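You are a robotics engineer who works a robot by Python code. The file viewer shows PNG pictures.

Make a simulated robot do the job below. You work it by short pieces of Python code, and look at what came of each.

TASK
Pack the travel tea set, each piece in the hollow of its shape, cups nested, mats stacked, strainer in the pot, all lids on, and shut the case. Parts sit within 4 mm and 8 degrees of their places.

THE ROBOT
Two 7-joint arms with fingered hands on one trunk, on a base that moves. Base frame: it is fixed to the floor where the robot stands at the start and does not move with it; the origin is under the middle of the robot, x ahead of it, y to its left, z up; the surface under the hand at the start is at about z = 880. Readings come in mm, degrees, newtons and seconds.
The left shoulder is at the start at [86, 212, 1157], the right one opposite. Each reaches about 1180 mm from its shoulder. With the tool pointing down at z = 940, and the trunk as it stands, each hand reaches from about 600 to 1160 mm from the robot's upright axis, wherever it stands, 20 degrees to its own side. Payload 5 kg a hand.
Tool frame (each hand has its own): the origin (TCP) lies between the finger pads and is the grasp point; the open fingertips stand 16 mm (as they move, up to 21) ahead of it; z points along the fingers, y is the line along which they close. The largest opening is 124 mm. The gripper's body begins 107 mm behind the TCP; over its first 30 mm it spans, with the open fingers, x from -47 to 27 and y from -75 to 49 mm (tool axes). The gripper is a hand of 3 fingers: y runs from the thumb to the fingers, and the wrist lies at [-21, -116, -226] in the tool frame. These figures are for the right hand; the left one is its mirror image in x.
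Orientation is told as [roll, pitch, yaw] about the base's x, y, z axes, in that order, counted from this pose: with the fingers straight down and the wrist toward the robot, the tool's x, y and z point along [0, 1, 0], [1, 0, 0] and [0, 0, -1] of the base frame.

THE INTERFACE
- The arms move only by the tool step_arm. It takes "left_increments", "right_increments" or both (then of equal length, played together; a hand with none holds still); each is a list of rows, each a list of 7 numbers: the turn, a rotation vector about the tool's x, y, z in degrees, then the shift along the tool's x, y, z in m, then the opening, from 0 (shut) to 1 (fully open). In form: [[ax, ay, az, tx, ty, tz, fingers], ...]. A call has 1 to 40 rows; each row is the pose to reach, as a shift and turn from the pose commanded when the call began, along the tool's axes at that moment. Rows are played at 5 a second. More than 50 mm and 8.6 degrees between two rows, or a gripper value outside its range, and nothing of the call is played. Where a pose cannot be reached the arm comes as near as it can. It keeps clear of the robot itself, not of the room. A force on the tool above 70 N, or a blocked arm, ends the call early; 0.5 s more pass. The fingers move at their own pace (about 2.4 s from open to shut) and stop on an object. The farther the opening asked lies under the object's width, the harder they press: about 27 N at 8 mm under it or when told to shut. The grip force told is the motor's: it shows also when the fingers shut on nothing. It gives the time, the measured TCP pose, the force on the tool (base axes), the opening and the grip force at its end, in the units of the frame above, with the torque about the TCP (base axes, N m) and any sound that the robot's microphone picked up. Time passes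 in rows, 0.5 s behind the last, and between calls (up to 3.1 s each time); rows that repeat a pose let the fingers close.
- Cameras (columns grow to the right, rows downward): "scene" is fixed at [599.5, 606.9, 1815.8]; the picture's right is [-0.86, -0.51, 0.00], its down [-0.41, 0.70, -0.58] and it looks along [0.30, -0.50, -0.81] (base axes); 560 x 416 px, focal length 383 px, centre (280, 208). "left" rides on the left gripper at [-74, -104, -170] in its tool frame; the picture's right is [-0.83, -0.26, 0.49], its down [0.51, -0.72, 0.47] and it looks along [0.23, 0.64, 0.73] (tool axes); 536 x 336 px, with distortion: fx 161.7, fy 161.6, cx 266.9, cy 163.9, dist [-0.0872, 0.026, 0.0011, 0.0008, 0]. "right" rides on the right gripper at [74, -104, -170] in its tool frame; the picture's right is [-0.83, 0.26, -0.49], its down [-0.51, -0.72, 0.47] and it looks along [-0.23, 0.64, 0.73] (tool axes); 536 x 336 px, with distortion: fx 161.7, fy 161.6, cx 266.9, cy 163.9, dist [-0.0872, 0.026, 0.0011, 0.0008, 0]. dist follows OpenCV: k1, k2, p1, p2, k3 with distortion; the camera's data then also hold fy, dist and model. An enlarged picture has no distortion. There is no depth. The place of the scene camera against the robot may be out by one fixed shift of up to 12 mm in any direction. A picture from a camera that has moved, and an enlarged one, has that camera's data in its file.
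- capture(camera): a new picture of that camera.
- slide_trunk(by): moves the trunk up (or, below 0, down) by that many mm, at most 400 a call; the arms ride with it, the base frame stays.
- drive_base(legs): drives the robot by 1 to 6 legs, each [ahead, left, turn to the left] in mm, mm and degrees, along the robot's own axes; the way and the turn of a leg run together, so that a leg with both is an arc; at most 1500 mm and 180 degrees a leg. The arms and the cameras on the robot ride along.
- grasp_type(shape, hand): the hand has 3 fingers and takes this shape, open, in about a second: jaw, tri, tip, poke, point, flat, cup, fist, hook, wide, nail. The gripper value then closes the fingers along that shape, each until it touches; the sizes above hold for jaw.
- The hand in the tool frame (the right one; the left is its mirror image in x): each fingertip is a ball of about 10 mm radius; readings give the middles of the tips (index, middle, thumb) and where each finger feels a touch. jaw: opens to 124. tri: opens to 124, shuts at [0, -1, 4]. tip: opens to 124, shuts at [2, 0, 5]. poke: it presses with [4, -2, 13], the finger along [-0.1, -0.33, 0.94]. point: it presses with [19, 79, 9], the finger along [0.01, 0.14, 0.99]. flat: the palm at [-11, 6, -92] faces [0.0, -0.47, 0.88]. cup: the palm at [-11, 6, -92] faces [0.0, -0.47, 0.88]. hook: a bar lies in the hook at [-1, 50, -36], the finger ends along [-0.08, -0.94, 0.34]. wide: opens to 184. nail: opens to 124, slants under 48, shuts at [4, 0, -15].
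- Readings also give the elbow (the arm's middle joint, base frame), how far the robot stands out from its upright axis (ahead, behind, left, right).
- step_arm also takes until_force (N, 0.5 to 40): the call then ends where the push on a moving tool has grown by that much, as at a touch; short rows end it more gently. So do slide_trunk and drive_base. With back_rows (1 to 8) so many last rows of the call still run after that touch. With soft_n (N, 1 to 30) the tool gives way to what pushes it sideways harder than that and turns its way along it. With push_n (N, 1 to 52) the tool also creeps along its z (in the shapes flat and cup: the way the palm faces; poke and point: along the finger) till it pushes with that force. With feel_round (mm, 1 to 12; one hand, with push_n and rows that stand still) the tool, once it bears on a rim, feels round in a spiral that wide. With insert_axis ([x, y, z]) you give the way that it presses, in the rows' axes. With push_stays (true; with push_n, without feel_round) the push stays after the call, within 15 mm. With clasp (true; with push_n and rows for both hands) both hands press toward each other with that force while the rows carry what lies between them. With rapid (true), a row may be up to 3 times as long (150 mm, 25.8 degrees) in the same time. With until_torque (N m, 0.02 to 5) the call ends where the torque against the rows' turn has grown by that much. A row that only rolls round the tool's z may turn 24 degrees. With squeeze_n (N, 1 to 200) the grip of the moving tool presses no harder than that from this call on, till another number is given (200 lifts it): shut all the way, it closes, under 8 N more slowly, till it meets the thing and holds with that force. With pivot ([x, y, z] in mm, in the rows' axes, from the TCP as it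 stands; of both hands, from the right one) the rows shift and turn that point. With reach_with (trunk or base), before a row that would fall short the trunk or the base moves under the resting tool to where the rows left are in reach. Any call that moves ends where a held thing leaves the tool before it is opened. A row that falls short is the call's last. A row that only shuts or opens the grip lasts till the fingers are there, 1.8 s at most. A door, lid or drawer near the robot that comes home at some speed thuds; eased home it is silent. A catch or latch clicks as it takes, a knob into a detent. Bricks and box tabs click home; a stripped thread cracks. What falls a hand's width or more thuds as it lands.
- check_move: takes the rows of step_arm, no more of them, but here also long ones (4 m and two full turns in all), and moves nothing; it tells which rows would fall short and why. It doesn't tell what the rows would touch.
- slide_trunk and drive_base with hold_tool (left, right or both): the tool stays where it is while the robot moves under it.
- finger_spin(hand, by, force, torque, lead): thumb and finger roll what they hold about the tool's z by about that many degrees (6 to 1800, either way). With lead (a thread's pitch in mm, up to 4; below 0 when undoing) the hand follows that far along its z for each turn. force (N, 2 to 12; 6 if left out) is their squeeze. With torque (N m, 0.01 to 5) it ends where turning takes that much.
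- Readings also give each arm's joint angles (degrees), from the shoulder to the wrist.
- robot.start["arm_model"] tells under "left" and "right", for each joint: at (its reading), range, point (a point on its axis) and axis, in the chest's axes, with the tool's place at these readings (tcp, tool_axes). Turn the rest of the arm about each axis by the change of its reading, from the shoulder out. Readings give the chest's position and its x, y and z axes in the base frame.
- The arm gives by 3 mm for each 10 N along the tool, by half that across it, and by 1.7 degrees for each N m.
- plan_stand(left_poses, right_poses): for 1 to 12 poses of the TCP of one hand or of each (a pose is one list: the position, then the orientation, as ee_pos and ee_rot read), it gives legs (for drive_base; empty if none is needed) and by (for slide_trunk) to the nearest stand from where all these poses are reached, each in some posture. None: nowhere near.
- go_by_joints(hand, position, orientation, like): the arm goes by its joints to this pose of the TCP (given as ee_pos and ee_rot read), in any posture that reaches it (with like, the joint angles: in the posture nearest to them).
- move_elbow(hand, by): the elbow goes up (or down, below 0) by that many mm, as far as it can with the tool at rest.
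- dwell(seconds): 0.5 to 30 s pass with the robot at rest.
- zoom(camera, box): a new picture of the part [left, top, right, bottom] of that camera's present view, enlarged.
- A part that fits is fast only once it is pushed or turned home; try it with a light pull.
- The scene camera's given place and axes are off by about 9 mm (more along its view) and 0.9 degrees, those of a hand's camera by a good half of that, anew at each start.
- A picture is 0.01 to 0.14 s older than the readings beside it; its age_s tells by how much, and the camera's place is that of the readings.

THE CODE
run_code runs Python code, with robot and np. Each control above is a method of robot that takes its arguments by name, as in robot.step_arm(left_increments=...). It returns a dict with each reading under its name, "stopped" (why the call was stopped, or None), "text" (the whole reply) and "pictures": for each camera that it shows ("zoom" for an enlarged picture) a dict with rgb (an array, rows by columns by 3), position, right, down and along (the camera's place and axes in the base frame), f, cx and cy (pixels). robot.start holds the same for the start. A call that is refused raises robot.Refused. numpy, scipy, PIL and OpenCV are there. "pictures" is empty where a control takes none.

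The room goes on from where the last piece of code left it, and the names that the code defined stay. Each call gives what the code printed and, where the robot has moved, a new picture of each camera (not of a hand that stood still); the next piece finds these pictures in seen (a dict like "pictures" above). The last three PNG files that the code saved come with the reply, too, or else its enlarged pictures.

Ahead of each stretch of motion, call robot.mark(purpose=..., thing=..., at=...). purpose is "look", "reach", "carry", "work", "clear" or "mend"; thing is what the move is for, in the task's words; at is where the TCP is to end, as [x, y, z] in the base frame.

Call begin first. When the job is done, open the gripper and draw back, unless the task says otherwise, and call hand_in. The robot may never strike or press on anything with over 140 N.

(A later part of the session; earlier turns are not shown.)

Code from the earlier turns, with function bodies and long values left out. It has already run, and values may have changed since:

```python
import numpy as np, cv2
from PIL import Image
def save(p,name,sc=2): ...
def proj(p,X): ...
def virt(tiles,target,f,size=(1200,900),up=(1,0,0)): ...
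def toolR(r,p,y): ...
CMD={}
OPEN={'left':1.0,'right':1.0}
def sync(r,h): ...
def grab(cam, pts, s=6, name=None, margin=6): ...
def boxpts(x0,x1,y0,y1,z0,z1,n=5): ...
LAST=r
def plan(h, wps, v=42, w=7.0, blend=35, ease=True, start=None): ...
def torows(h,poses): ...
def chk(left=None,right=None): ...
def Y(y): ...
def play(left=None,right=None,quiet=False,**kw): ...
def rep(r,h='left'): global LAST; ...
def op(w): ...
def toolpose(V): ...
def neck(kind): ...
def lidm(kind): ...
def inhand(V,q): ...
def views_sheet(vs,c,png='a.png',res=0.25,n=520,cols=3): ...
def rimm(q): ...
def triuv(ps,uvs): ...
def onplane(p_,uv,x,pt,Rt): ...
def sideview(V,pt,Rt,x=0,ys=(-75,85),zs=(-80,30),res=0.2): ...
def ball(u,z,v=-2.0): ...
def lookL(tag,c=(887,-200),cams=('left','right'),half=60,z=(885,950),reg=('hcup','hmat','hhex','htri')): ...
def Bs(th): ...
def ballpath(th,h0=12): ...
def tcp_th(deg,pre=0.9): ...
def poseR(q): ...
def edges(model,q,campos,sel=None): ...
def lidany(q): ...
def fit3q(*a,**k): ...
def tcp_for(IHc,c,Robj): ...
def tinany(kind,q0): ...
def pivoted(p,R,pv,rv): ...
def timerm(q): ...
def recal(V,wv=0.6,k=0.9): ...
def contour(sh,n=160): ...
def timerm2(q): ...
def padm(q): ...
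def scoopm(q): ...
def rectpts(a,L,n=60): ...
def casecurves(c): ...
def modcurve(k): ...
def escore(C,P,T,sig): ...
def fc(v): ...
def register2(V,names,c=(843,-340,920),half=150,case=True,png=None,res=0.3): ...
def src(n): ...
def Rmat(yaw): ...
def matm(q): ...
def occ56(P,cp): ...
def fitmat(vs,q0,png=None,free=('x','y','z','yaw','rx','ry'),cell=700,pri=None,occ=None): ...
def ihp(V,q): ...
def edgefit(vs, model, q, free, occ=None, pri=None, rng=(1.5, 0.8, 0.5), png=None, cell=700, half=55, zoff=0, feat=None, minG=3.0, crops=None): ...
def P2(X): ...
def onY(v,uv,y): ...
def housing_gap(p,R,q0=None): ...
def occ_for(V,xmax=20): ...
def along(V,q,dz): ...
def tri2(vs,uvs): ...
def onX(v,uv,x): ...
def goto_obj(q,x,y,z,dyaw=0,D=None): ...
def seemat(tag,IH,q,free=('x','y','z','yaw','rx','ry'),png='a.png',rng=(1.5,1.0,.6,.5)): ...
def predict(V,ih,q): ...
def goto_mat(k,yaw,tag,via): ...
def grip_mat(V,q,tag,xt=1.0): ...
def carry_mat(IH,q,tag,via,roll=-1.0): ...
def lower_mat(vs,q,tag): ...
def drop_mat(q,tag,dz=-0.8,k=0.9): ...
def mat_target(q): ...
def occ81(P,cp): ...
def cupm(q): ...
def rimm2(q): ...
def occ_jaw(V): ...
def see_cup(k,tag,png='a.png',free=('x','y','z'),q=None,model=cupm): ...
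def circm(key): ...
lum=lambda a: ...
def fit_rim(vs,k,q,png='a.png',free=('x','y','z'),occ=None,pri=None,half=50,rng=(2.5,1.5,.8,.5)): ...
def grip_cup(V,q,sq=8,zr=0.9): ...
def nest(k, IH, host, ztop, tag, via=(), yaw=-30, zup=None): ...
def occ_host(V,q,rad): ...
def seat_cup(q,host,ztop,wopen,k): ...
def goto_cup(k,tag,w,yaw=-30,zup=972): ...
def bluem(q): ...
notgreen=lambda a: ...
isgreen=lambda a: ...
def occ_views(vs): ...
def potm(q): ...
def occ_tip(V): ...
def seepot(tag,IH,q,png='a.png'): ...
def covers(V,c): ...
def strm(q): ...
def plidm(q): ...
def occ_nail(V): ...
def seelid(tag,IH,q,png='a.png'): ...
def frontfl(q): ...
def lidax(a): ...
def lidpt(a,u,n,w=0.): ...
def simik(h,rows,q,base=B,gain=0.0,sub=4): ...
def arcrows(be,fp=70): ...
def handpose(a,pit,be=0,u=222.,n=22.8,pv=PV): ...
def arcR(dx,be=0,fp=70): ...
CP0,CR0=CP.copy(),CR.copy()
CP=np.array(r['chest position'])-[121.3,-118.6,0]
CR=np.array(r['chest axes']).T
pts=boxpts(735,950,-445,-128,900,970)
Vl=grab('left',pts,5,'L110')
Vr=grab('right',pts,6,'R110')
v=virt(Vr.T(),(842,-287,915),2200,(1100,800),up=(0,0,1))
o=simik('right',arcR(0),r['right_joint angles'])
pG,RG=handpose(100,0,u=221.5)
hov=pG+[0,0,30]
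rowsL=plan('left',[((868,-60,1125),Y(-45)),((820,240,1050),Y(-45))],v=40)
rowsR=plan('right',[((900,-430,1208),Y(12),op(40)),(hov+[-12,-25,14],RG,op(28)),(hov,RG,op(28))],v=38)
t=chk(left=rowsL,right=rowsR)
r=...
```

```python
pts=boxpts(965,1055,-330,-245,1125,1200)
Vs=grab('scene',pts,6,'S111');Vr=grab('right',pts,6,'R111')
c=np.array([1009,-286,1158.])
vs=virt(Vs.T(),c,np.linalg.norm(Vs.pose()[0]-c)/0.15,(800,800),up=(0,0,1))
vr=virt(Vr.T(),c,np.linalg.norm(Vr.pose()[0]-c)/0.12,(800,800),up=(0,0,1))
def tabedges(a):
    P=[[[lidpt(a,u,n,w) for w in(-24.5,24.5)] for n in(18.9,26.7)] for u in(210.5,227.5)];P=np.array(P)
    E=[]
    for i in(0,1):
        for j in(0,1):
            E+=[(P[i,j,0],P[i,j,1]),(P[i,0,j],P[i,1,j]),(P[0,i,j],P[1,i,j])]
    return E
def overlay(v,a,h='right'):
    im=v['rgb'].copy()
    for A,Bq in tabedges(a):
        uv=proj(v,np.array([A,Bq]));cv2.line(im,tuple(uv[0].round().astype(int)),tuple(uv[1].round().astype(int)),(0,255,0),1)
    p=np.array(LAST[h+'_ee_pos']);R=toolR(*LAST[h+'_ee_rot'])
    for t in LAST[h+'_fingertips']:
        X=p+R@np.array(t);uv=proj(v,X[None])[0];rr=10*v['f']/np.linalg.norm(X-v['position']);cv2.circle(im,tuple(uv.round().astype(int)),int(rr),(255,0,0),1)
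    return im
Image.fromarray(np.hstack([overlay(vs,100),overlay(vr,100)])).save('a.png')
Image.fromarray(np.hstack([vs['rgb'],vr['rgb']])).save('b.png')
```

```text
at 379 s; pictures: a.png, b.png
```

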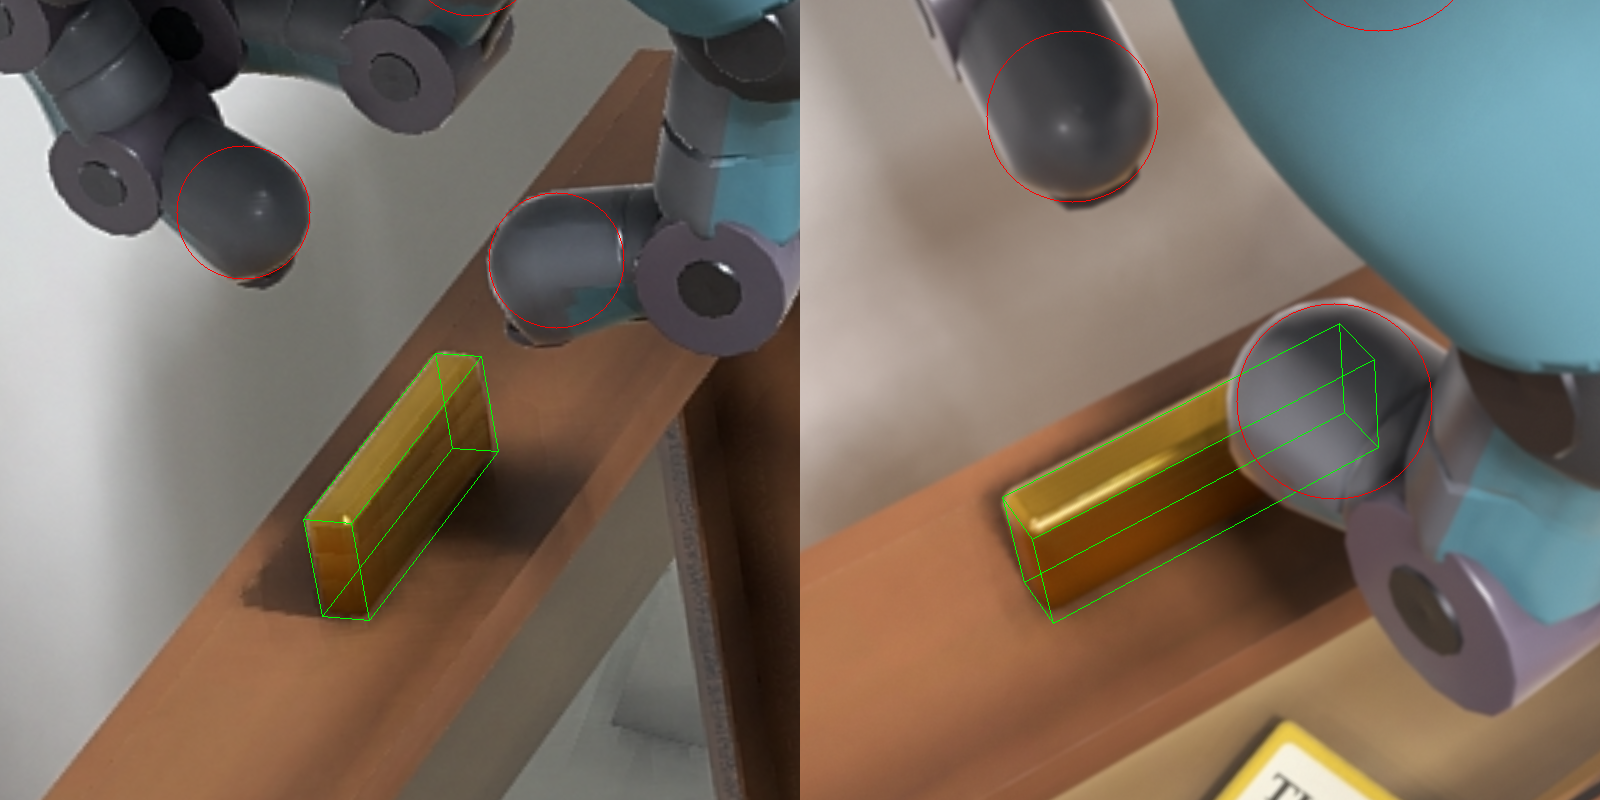

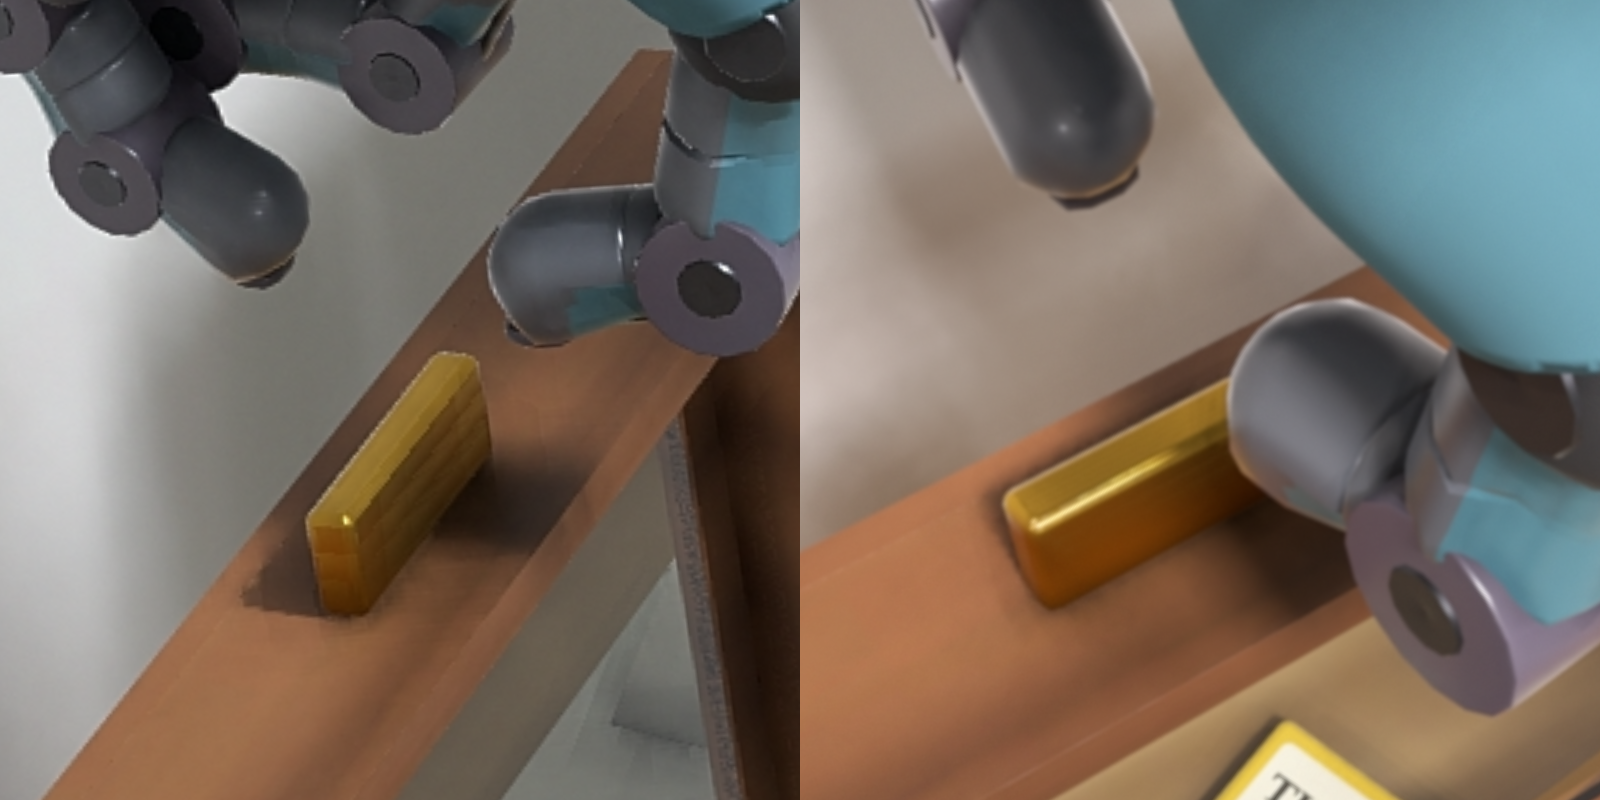

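```python
p=np.array(LAST['right_ee_pos']);R=toolR(*LAST['right_ee_rot'])
cor=np.array([p+R@np.array([x,y,z]) for x in(-40,90) for y in(-200,90) for z in(-300,20)])
Vs2=grab('scene',cor,4,'S111b')
c=p+R@np.array([0,-50,-100.])
v=virt(Vs2.T(),c,np.linalg.norm(Vs2.pose()[0]-c)/0.4,(1000,800),up=(0,0,1));im=v['rgb'].copy()
for y in range(-150,51,25):
    uv=proj(v,np.array([p+R@np.array([0,y,z]) for z in(0,-250)]));cv2.line(im,tuple(uv[0].astype(int)),tuple(uv[1].astype(int)),(0,255,0),1);cv2.putText(im,str(y),tuple(uv[0].astype(int)+[-10,14]),0,0.4,(255,0,0),1)
for z in range(-250,1,50):
    uv=proj(v,np.array([p+R@np.array([0,y,z]) for y in(-150,50)]));cv2.line(im,tuple(uv[0].astype(int)),tuple(uv[1].astype(int)),(0,255,0),1);cv2.putText(im,str(z),tuple(uv[1].astype(int)+[-35,0]),0,0.4,(255,0,0),1)
save(im,'a.png',1)
Vt=grab('scene',boxpts(540,760,-420,-150,850,900),5,'S111c')
c=np.array([620,-280,882.]);v2=virt(Vt.T(),c,np.linalg.norm(Vt.pose()[0]-c)/0.3,(800,800),up=(0,0,1));im=v2['rgb'].copy()
for x in(580,593,606):
    uv=proj(v2,np.array([[x,-400,882.],[x,-170,882.]]));cv2.line(im,tuple(uv[0].astype(int)),tuple(uv[1].astype(int)),(0,255,0) if x==593 else (255,0,0),1)
save(im,'b.png',1)
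```

```text
at 379 s; pictures: a.png, b.png
```

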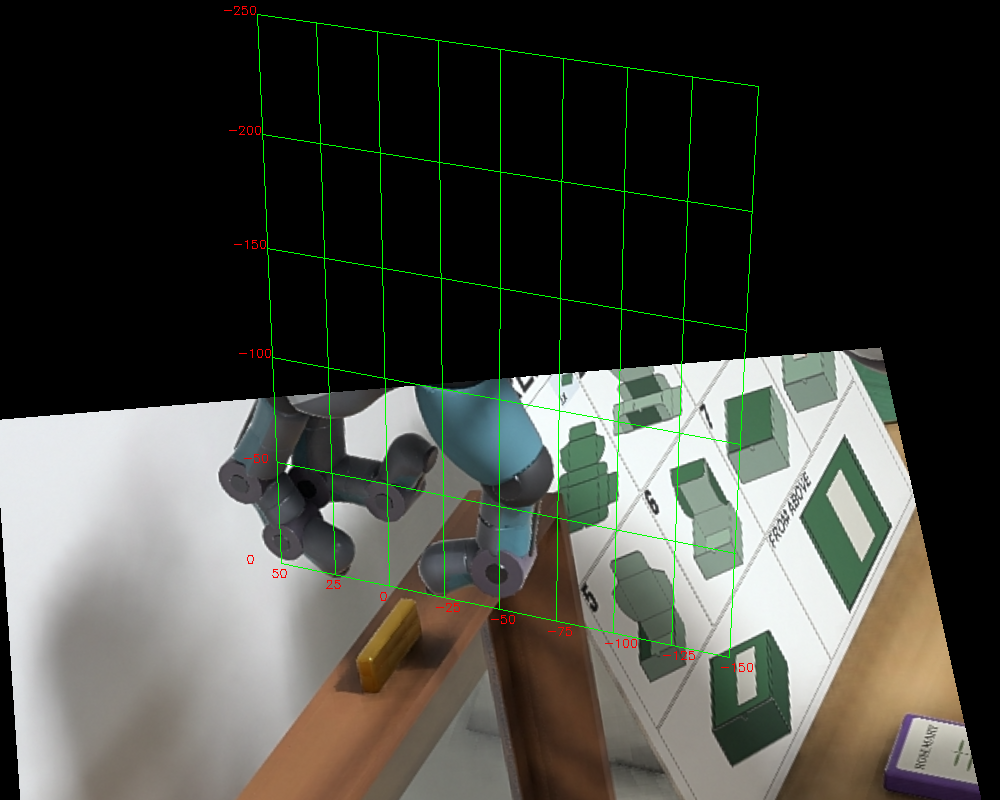

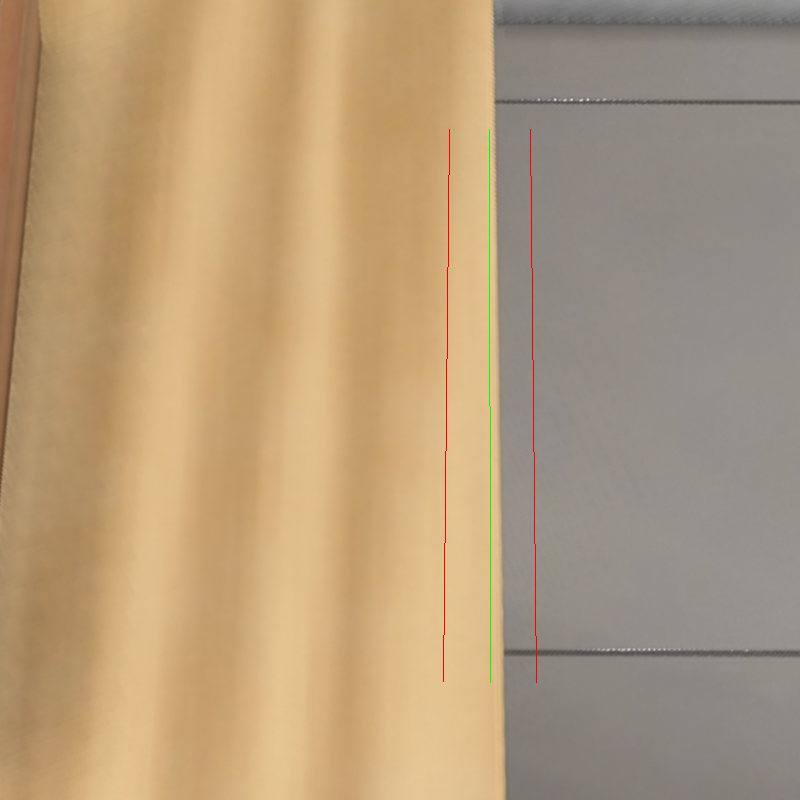

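```python
MV=(3.8,-3,-15.5)
def PIT(a): return float(np.interp(a,[0,40,80,100],[78,45,11,0]))
def hp(a,u=226.6,n=22.8): return handpose(a,PIT(a),0,u=u,n=n,pv=MV)
pG,RG=hp(100);pG=pG+[1.0,0,0];print(pG)
rr=[(pG,RG,op(28))]+[hp(a)+(0,) for a in range(95,-1,-5)];rr.append((rr[-1][0]+[-40,0,15],rr[-1][1],0))
t=chk(right=rr)
if 'short' not in t:
    robot.mark(purpose='reach',thing='tab of the case lid',at=[float(x) for x in pG])
    p0=CMD['right'][0]
    rows=[(p0+(pG-p0)*s,RG,op(w)) for s,w in ((.2,28),(.45,28),(.68,27),(.85,25),(.95,23),(1,21))]
    r=play(right=rows,until_force=5)
    if not r['stopped']:
        r=play(right=[(pG,RG,0.0)]*3,squeeze_n=6)
```

```text
[1013.64 -289.06 1135.3 ]
every row is in reach
right fingertips at the last pose, as now bent (base frame): [[685.0, -286.0, 997.0], [638.0, -305.0, 978.0], [672.0, -288.0, 949.0]]
t 381.6 stopped: None
  ee_pos [1010.2, -287.5, 1138.4];  ee_rot [0.1, -0.1, 0.6];  ft_force [0.8, -0.2, 0.0];  wrist_torque [0.0, 0.05, -0.01];  gripper_width 21.8;  grasp_force 0.1;  fingertips [[5.2, 20.4, -14.5], [-12.9, -4.3, -57.3], [2.7, -21.4, -15.9]];  touch None;  joint angles [85.0, 30.5, -48.4, 83.9, 42.6, -85.7, 35.5];  elbow [566.3, -549.7, 1187.3];
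  cmd [1013.64 -289.06 1135.3 ] [0.   0.   0.57] meas-cmd [-3.44  1.56  3.1 ]
t 383.6 stopped: None
  ee_pos [1010.4, -287.6, 1138.2];  ee_rot [0.1, 0.0, 0.6];  ft_force [-0.2, -0.7, 0.3];  wrist_torque [0.02, 0.01, -0.03];  gripper_width 3.4;  grasp_force 5.8;  fingertips [[5.4, 9.9, -14.4], [-13.7, -4.4, -67.8], [2.5, -14.4, -17.2]];  touch [[6.1, 3.3, -13.6], None, [-1.0, -6.0, -8.5]];  joint angles [85.1, 30.5, -48.4, 83.8, 42.6, -85.8, 35.5];  elbow [566.3, -549.7, 1187.3];
  cmd [1013.64 -289.06 1135.3 ] [0.   0.   0.57] meas-cmd [-3.24  1.46  2.9 ]
at 384 s; pictures: scene, right
```

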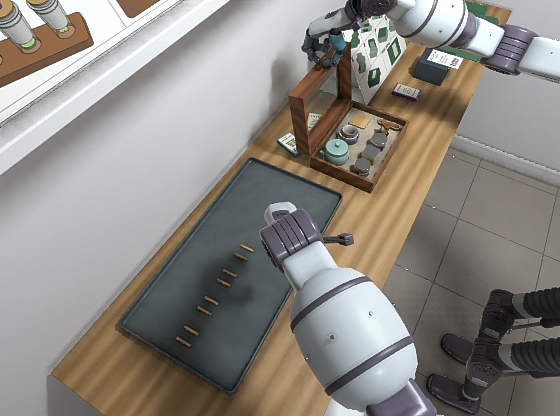

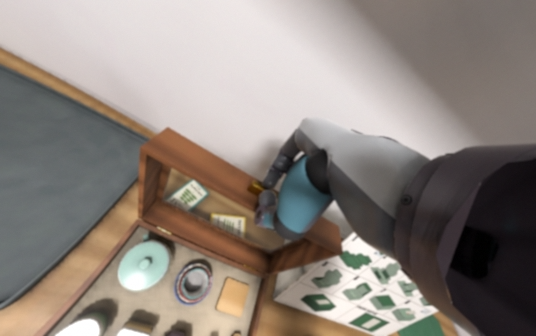

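```python
def gripviews(tag,a,cams=('scene','right'),res=0.12):
    c=lidpt(a,224,22.8);pts=boxpts(c[0]-45,c[0]+45,c[1]-45,c[1]+45,c[2]-40,c[2]+40);out=[]
    for cam in cams:
        V=grab(cam,pts,6,cam[0].upper()+tag);out.append(virt(V.T(),c,np.linalg.norm(V.pose()[0]-c)/res,(700,700),up=(0,0,1)))
    Image.fromarray(np.vstack([np.hstack([overlay(v,a) for v in out]),np.hstack([v['rgb'] for v in out])])).save('a.png')
    return out
gv=gripviews('112',100)
```

```text
at 384 s; pictures: a.png
```

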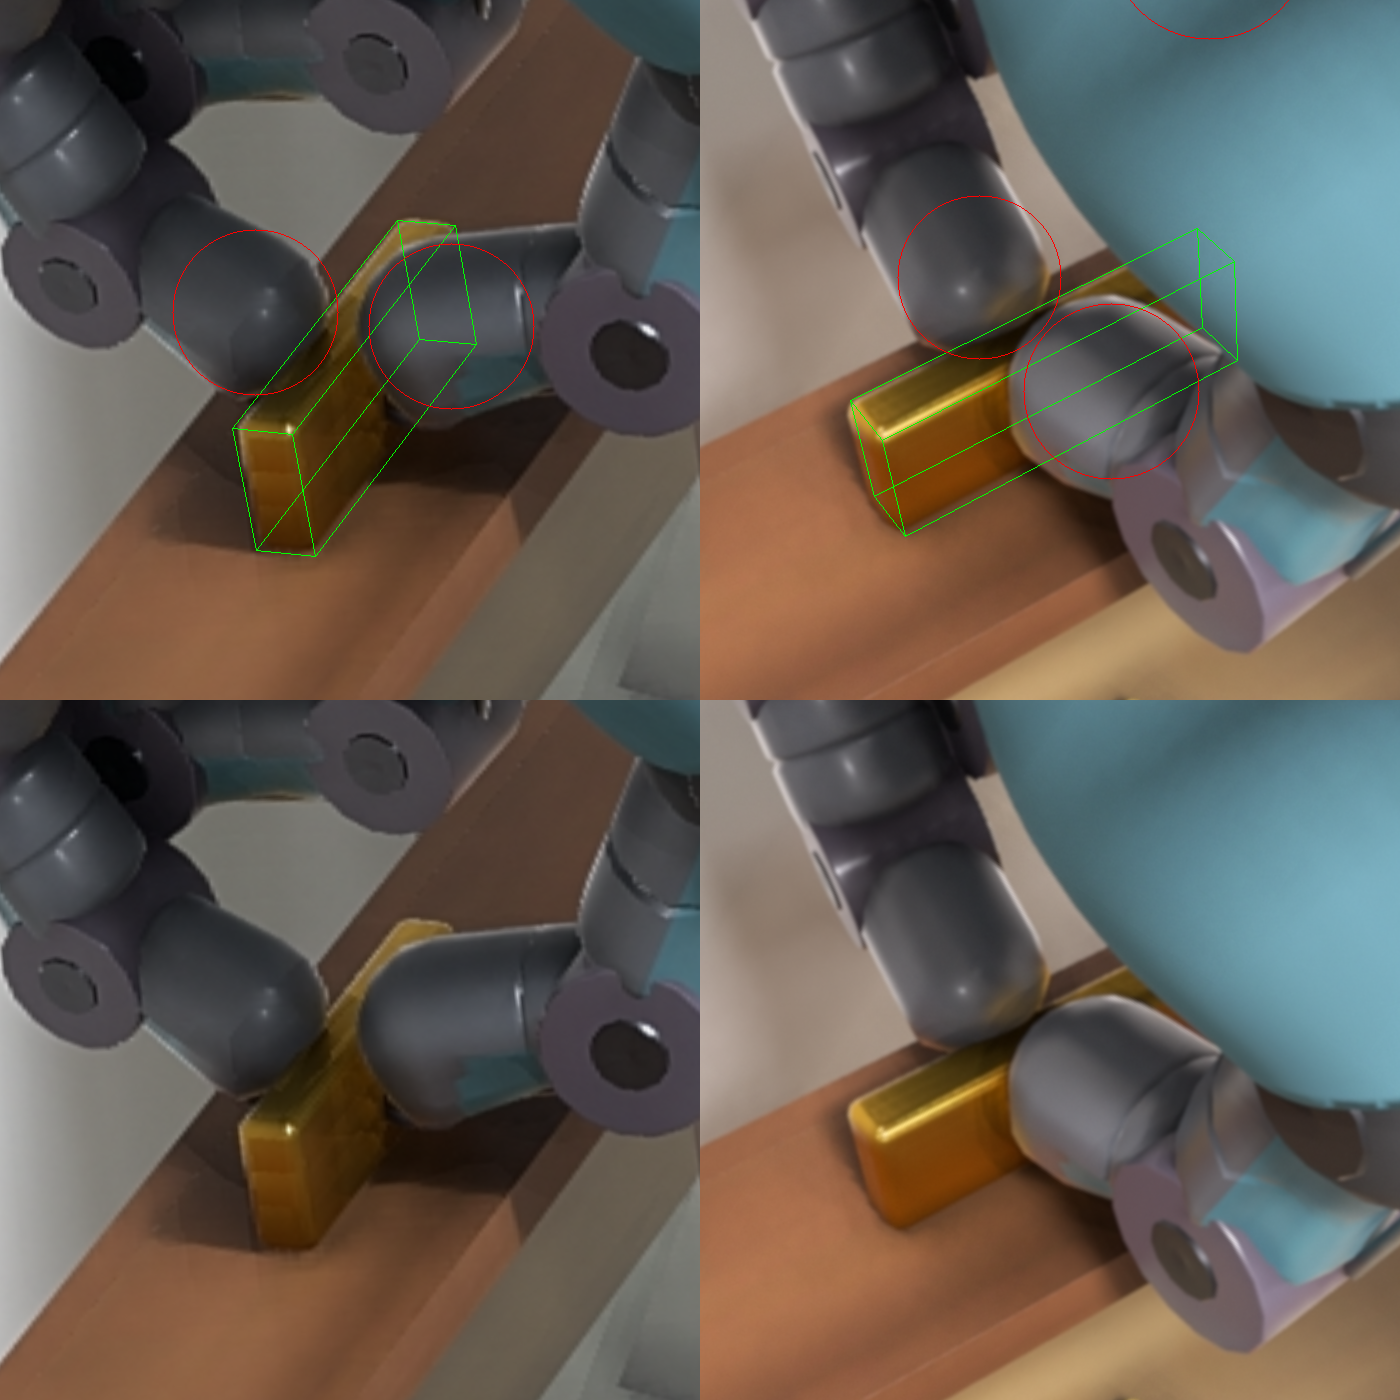

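```python
CMD['right']=(np.array([1011.3,-288.0,1138.3]),CMD['right'][1])
rows=[]
for a,u,w in ((100,229.3,11),(100,228.2,11),(99.7,227.0,11),(98.8,226.6,8),(97,226.6,0),(94,226.6,0),(90.5,226.6,0),(87.5,226.6,0),(85.7,226.6,0),(85,226.6,0)):
    p,R=hp(a,u=u,n=22.0);rows.append((p+[0,1.0,0],R,op(w) if w else 0.0))
print(rows[0][0]-CMD['right'][0])
robot.mark(purpose='work',thing='case lid',at=[float(x) for x in hp(0)[0]])
r=play(right=rows,squeeze_n=6)
gv=gripviews('113',85)
```

```text
[ 1.02 -0.06 -0.2 ]
t 386.1 stopped: None
  ee_pos [955.3, -289.2, 1143.3];  ee_rot [0.2, -8.0, 0.5];  ft_force [0.4, -1.8, 0.4];  wrist_torque [-0.02, 0.02, 0.01];  gripper_width 3.4;  grasp_force 6.0;  fingertips [[6.1, 10.3, -14.2], [-12.9, -4.3, -69.9], [2.9, -12.9, -17.6]];  touch [[6.6, 3.7, -14.7], None, [3.0, -3.6, -16.3]];  joint angles [79.4, 37.0, -47.5, 100.1, 37.6, -84.5, 43.3];  elbow [527.2, -595.6, 1163.1];
  cmd [ 955.2  -288.63 1144.35] [ 0.   -8.25  0.57] meas-cmd [ 0.1  -0.57 -1.05]
at 386 s; pictures: scene, right, a.png
```

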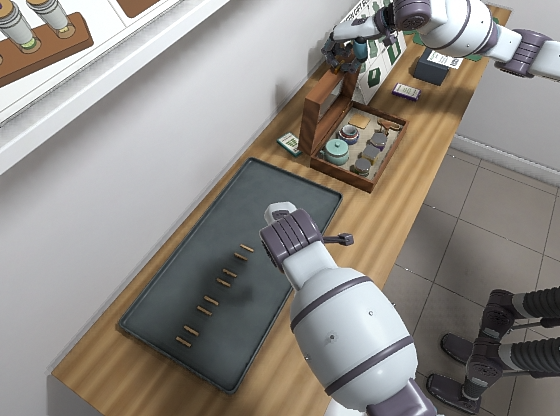

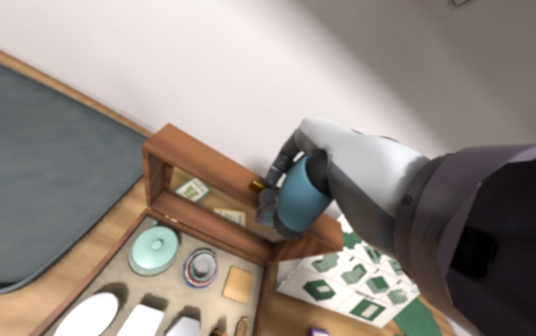

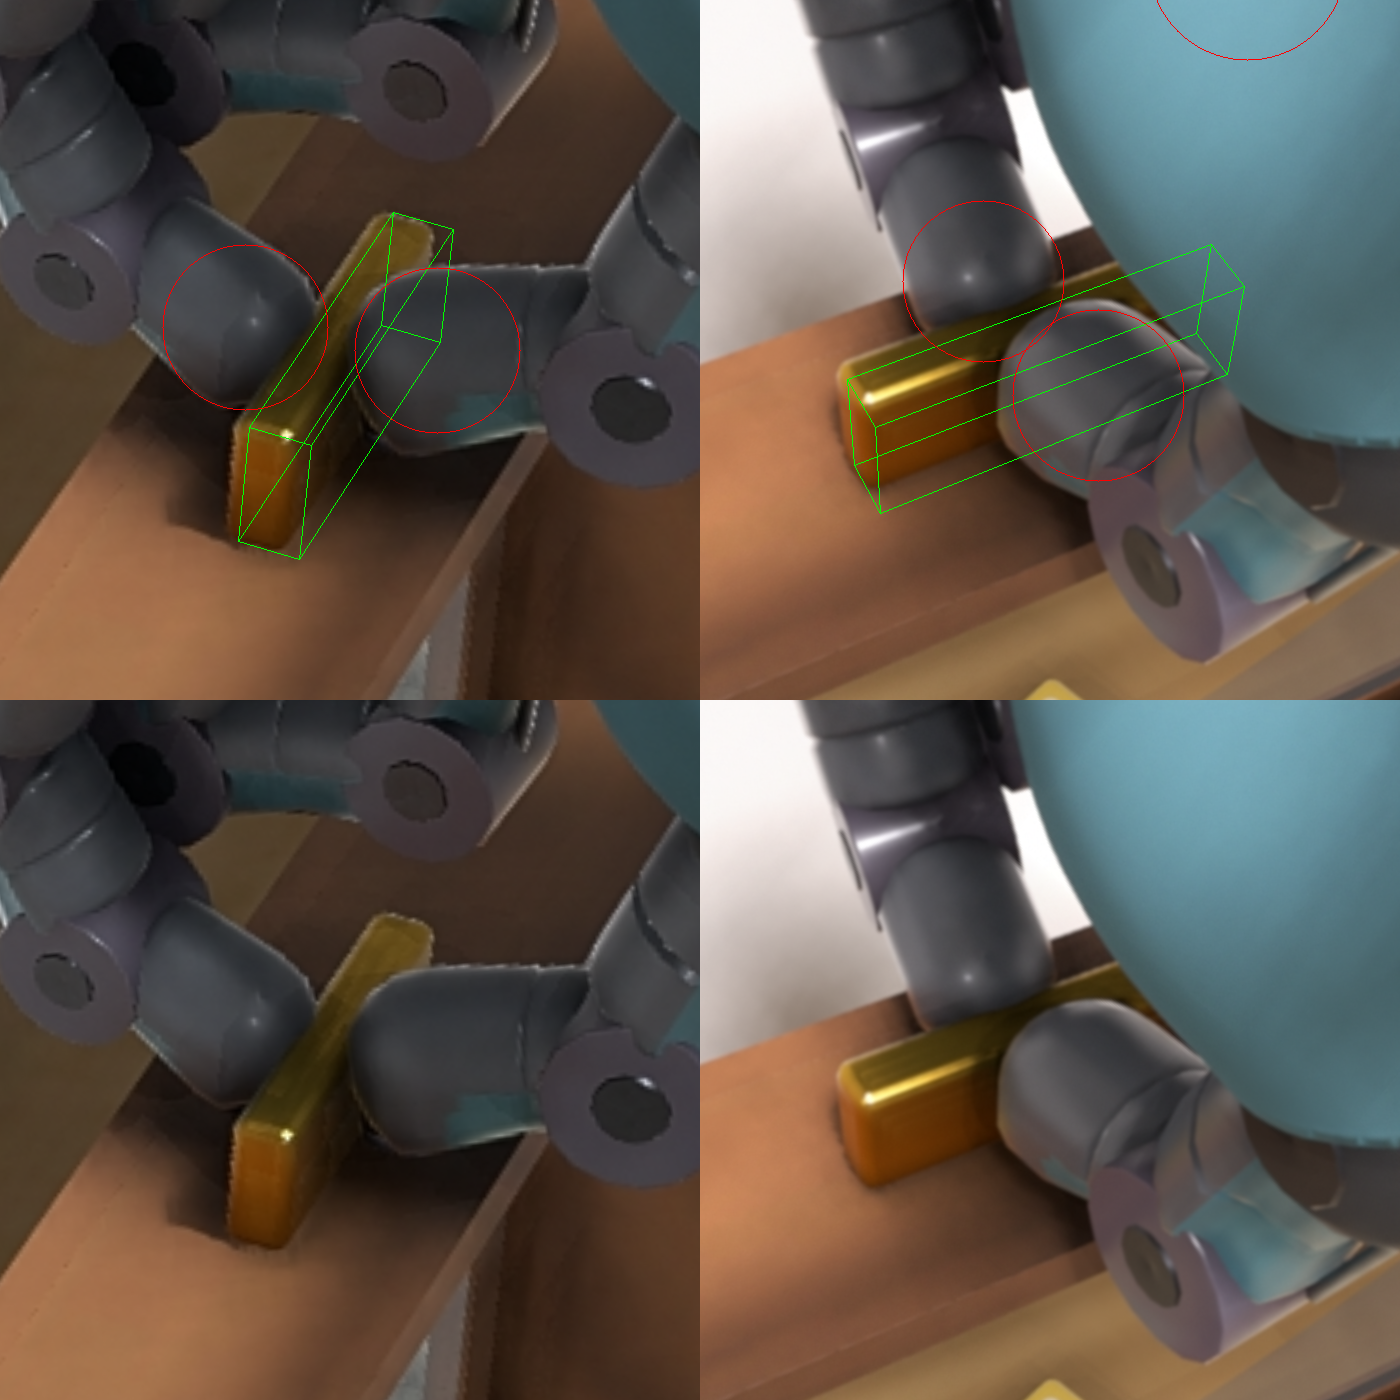

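```python
rows=[]
for a in (83,79,74,68,62,56,50,44,38,33,29,26.3,25):
    p,R=hp(a,u=226.7,n=22.0);rows.append((p+[0,0.7,0],R,0.0))
r=play(right=rows,squeeze_n=6)
gv=gripviews('114',25,cams=('scene','right','left'),res=0.14)
```

```text
t 389.2 stopped: None
  ee_pos [764.0, -291.8, 1040.0];  ee_rot [0.0, -57.5, 0.7];  ft_force [-1.4, -0.7, -0.3];  wrist_torque [0.02, -0.09, 0.04];  gripper_width 3.4;  grasp_force 6.6;  fingertips [[6.1, 10.3, -14.2], [-13.0, -3.0, -71.2], [2.9, -13.8, -16.2]];  touch [[0.4, 3.9, -7.5], None, [2.1, -5.0, -15.0]];  joint angles [35.1, 52.3, -49.3, 132.2, -44.8, -60.6, 85.1];  elbow [281.6, -688.7, 1036.5];
  cmd [ 766.36 -290.81 1041.52] [  0.   -57.37   0.57] meas-cmd [-2.36 -0.99 -1.52]
at 389 s; pictures: scene, right
```

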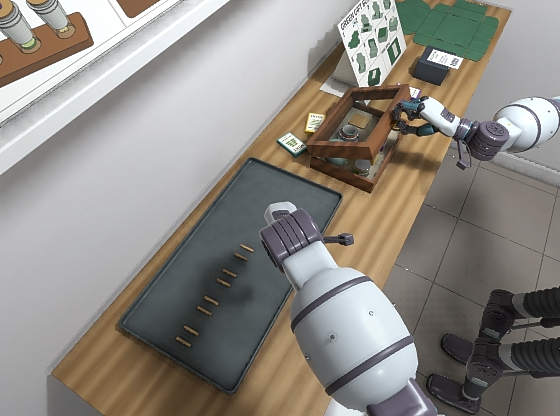

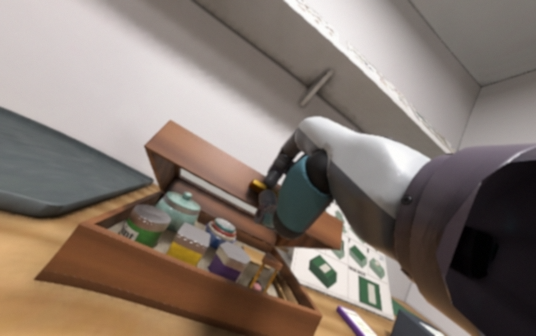

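```python
print(len(gv),[v['rgb'].shape for v in gv])
Image.fromarray(np.vstack([np.hstack([overlay(v,25) for v in gv[:2]]),np.hstack([v['rgb'] for v in gv[:2]])])).save('g.png')
p=np.array(LAST['right_ee_pos']);R=toolR(*LAST['right_ee_rot'])
cor=np.array([p+R@np.array([x,y,z]) for x in(-40,90) for y in(-200,90) for z in(-320,20)])
Vs2=grab('scene',cor,5,'S114b')
c=p+R@np.array([0,-70,-130.])
v=virt(Vs2.T(),c,np.linalg.norm(Vs2.pose()[0]-c)/0.36,(1200,800),up=(0,0,1));im=v['rgb'].copy()
for y in range(-175,51,25):
    uv=proj(v,np.array([p+R@np.array([0,y,z]) for z in(0,-300)]));cv2.line(im,tuple(uv[0].astype(int)),tuple(uv[1].astype(int)),(0,255,0),1);cv2.putText(im,str(y),tuple(uv[0].astype(int)+[-35,4]),0,0.4,(255,0,0),1)
for z in range(-300,1,50):
    uv=proj(v,np.array([p+R@np.array([0,y,z]) for y in(-175,50)]));cv2.line(im,tuple(uv[0].astype(int)),tuple(uv[1].astype(int)),(0,255,0),1);cv2.putText(im,str(z),tuple(uv[1].astype(int)+[-15,-5]),0,0.4,(255,0,0),1)
uv=proj(v,(p+R@np.array([74,-104,-170.]))[None])[0];cv2.circle(im,tuple(uv.astype(int)),4,(255,0,0),-1)
save(im,'h.png',1)
```

```text
3 [(700, 700, 3), (700, 700, 3), (700, 700, 3)]
at 389 s; pictures: g.png, h.png
```

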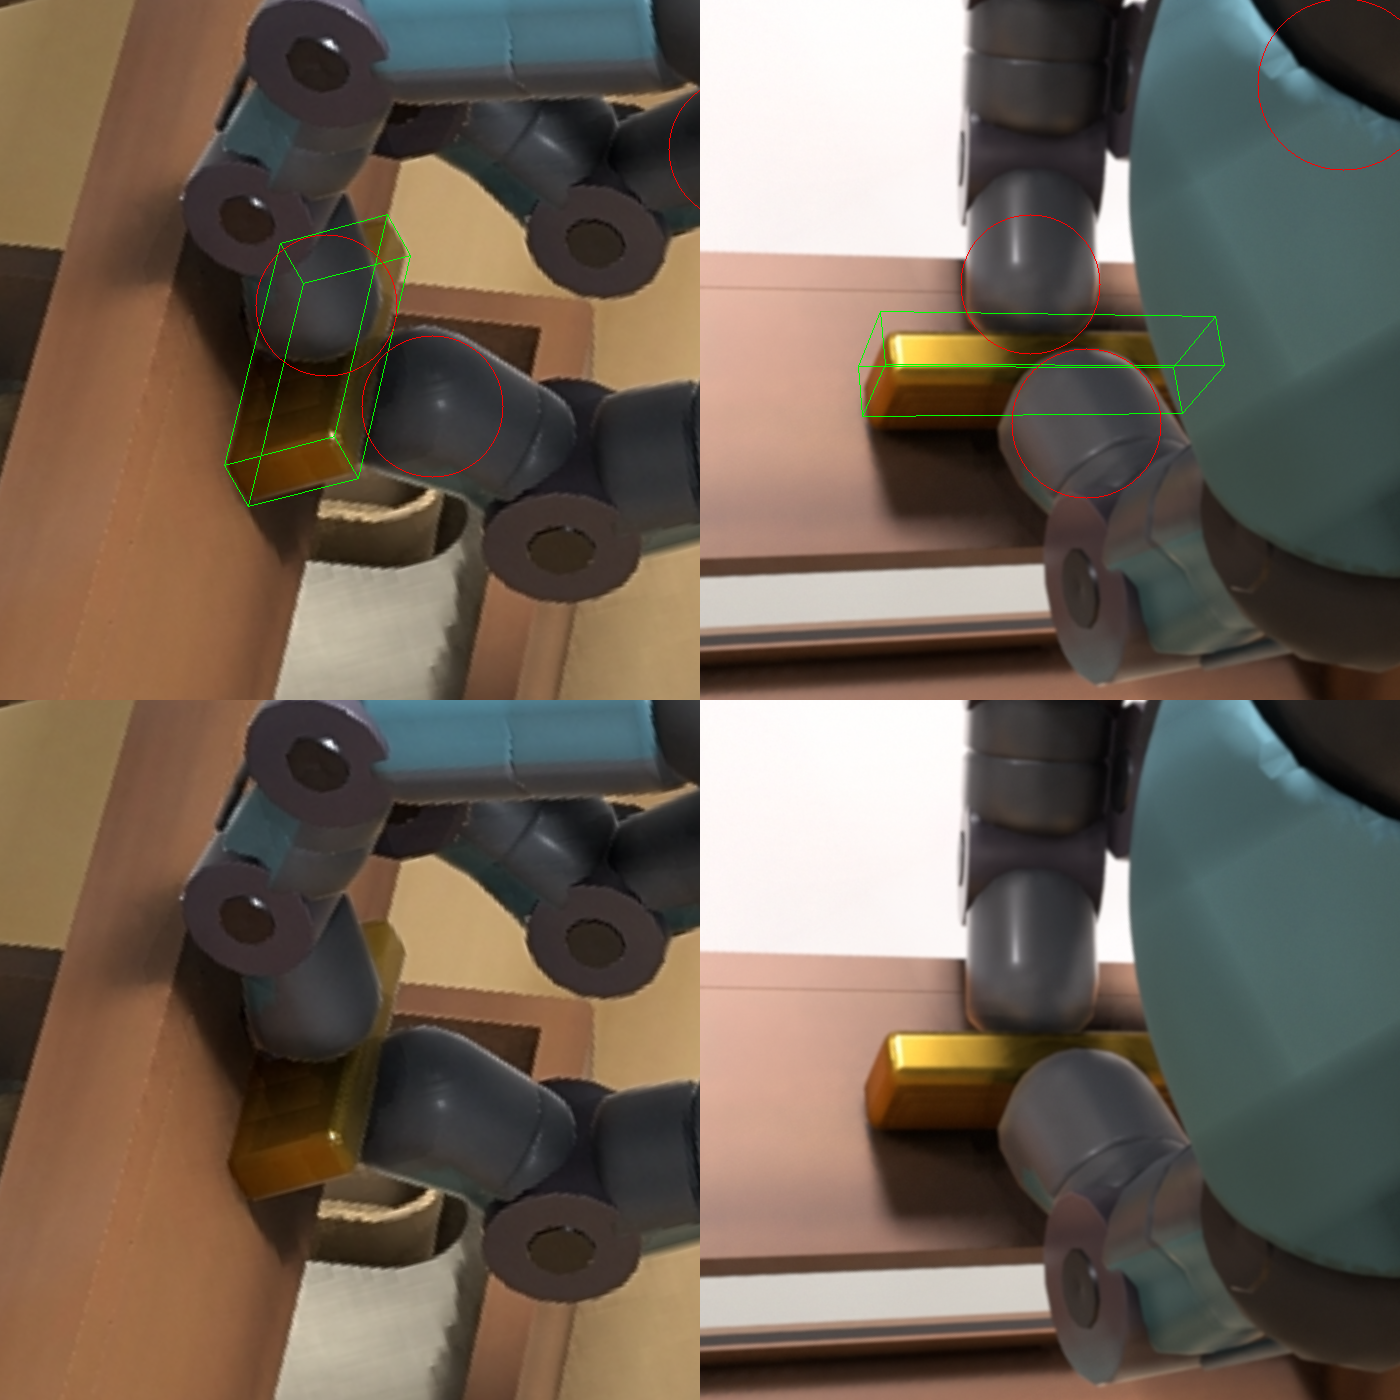

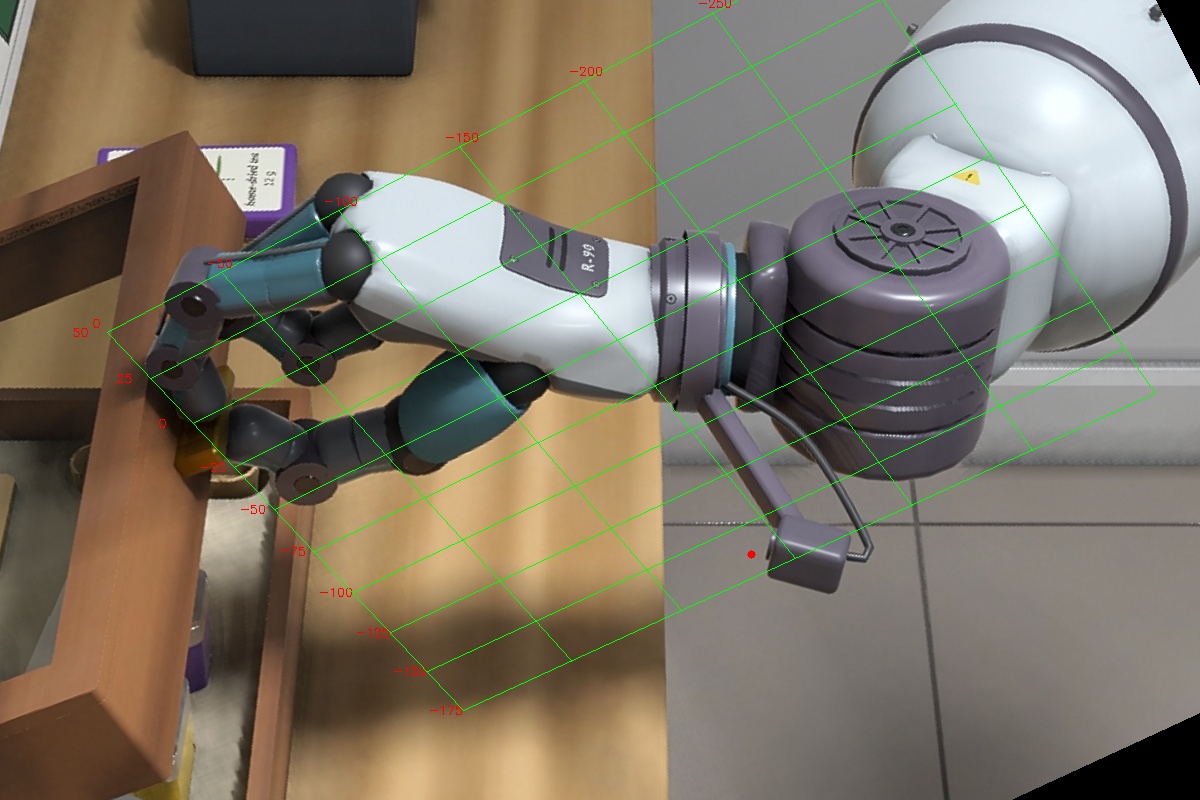

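```python
rows=[]
for a in (24,22.5,21,19.5,18,16.5,15,13.5,12,10.5,9,7.5,6.2,5,4,3.1,2.3,1.6,1.0,0.5,0,-0.4,-0.8,-1.2):
    p,R=hp(a,u=float(np.interp(a,[8,25],[225.5,226.7])),n=22.0);rows.append((p+[0,0.7,0],R,0.0))
r=play(right=rows,squeeze_n=6,until_force=5)
print(hp(0,u=225.5,n=22.0)[0])
gv=gripviews('115',0,cams=('scene','right'),res=0.14)
```

```text
t 395.2 stopped: stopped in row 24 (right hand): the force on the tool changed by as much as was asked; the commanded pose now lies on the row's line, as far along as the tool got
  ee_pos [736.8, -290.9, 948.5];  ee_rot [-0.7, -78.5, 1.8];  ft_force [-3.5, -0.7, 1.2];  wrist_torque [-0.01, -0.07, 0.03];  gripper_width 4.9;  grasp_force 6.2;  fingertips [[6.0, 13.1, -13.7], [-12.9, -2.2, -71.1], [3.0, -13.1, -17.3]];  touch [[1.0, 5.2, -7.4], None, [3.5, -6.0, -16.7]];  joint angles [25.8, 46.9, -54.7, 114.9, -91.9, -64.0, 116.3];  elbow [232.7, -659.5, 987.2];
  cmd [ 737.72 -291.09  948.58] [ -0.   -78.     0.57] meas-cmd [-0.92  0.19 -0.08]
[ 738.13 -291.79  953.31]
at 395 s; pictures: scene, right, a.png
```

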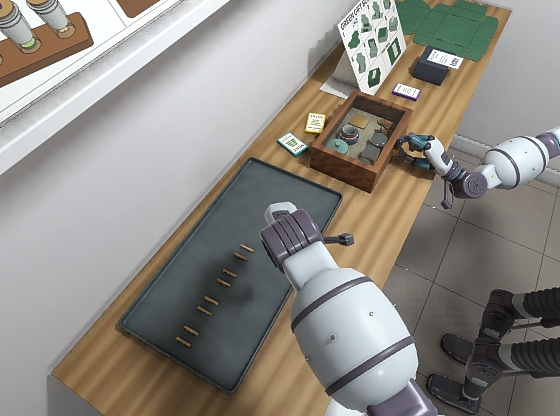

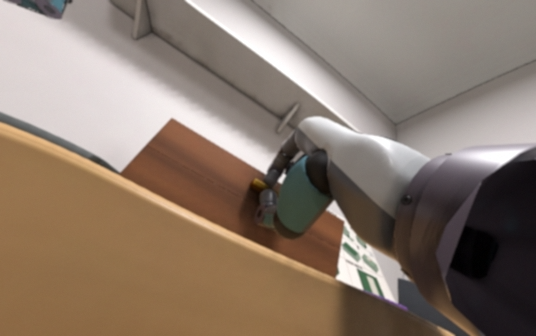

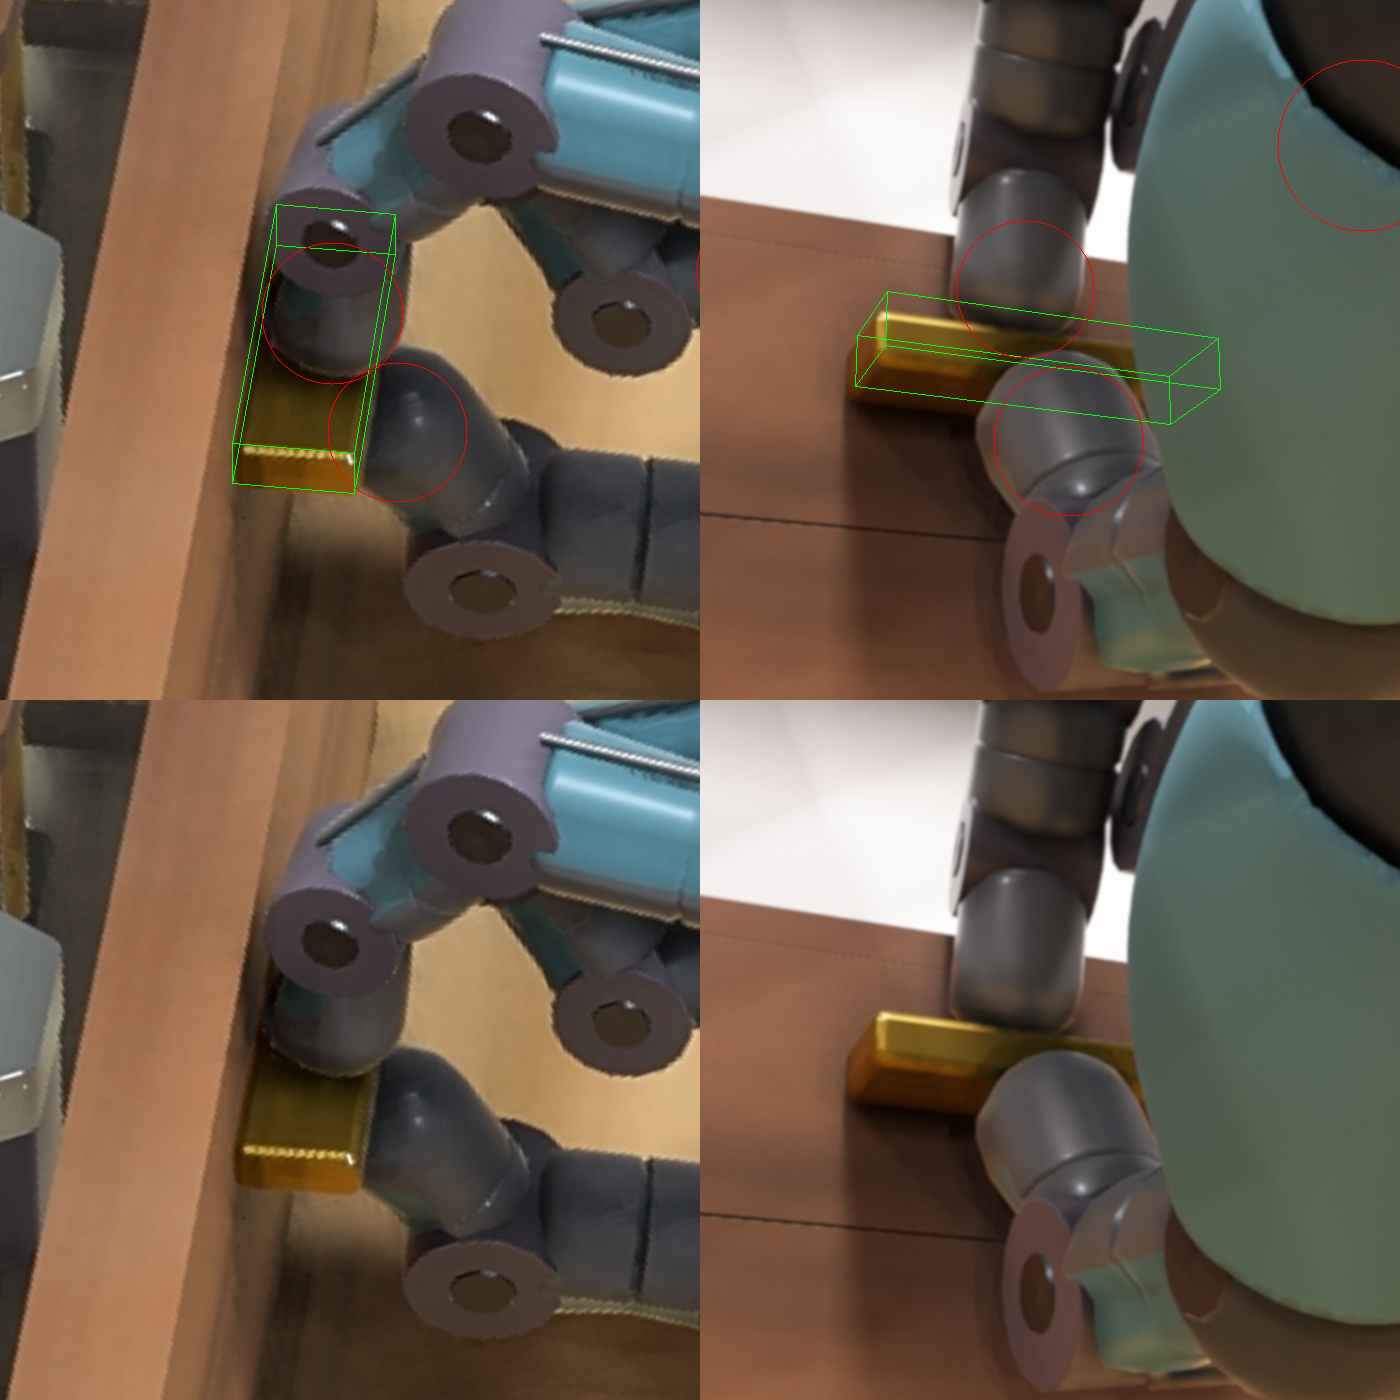

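```python
print(r['text'][:200]);print([k for k in r if 'sound' in k or 'hear' in k])
Vr=grab('right',boxpts(730,740,-445,-128,885,985),6,'R115b')
c=np.array([737,-240,935.]);v=virt(Vr.T(),c,700,(1400,600),up=(0,0,1));save(v,'a.png',1)
Vl=grab('left',boxpts(725,955,-140,-125,880,985),6,'L115b')
c=np.array([842,-131,935.]);v=virt(Vl.T(),c,np.linalg.norm(Vl.pose()[0]-c)/0.2,(1300,700),up=(0,0,1));save(v,'b.png',1)
Vs=grab('scene',boxpts(725,955,-445,-125,880,985),6,'S115b')
c=np.array([842,-240,935.]);v=virt(Vs.T(),c,np.linalg.norm(Vs.pose()[0]-c)/0.27,(1200,1000),up=(0,0,1));save(v,'c.png',1)
```

```text
time: 395.2
left_ee_pos: [819.3, 239.7, 1051.9]
left_ee_rot: [0.1, 0.0, -44.9]
left_ft_force: [1.0, -0.5, 0.1]
left_wrist_torque: [0.03, -0.01, -0.02]
left_gripper_width: 23.8
left_grasp_force: 0.1
le
[]
at 395 s; pictures: a.png, b.png, c.png
```

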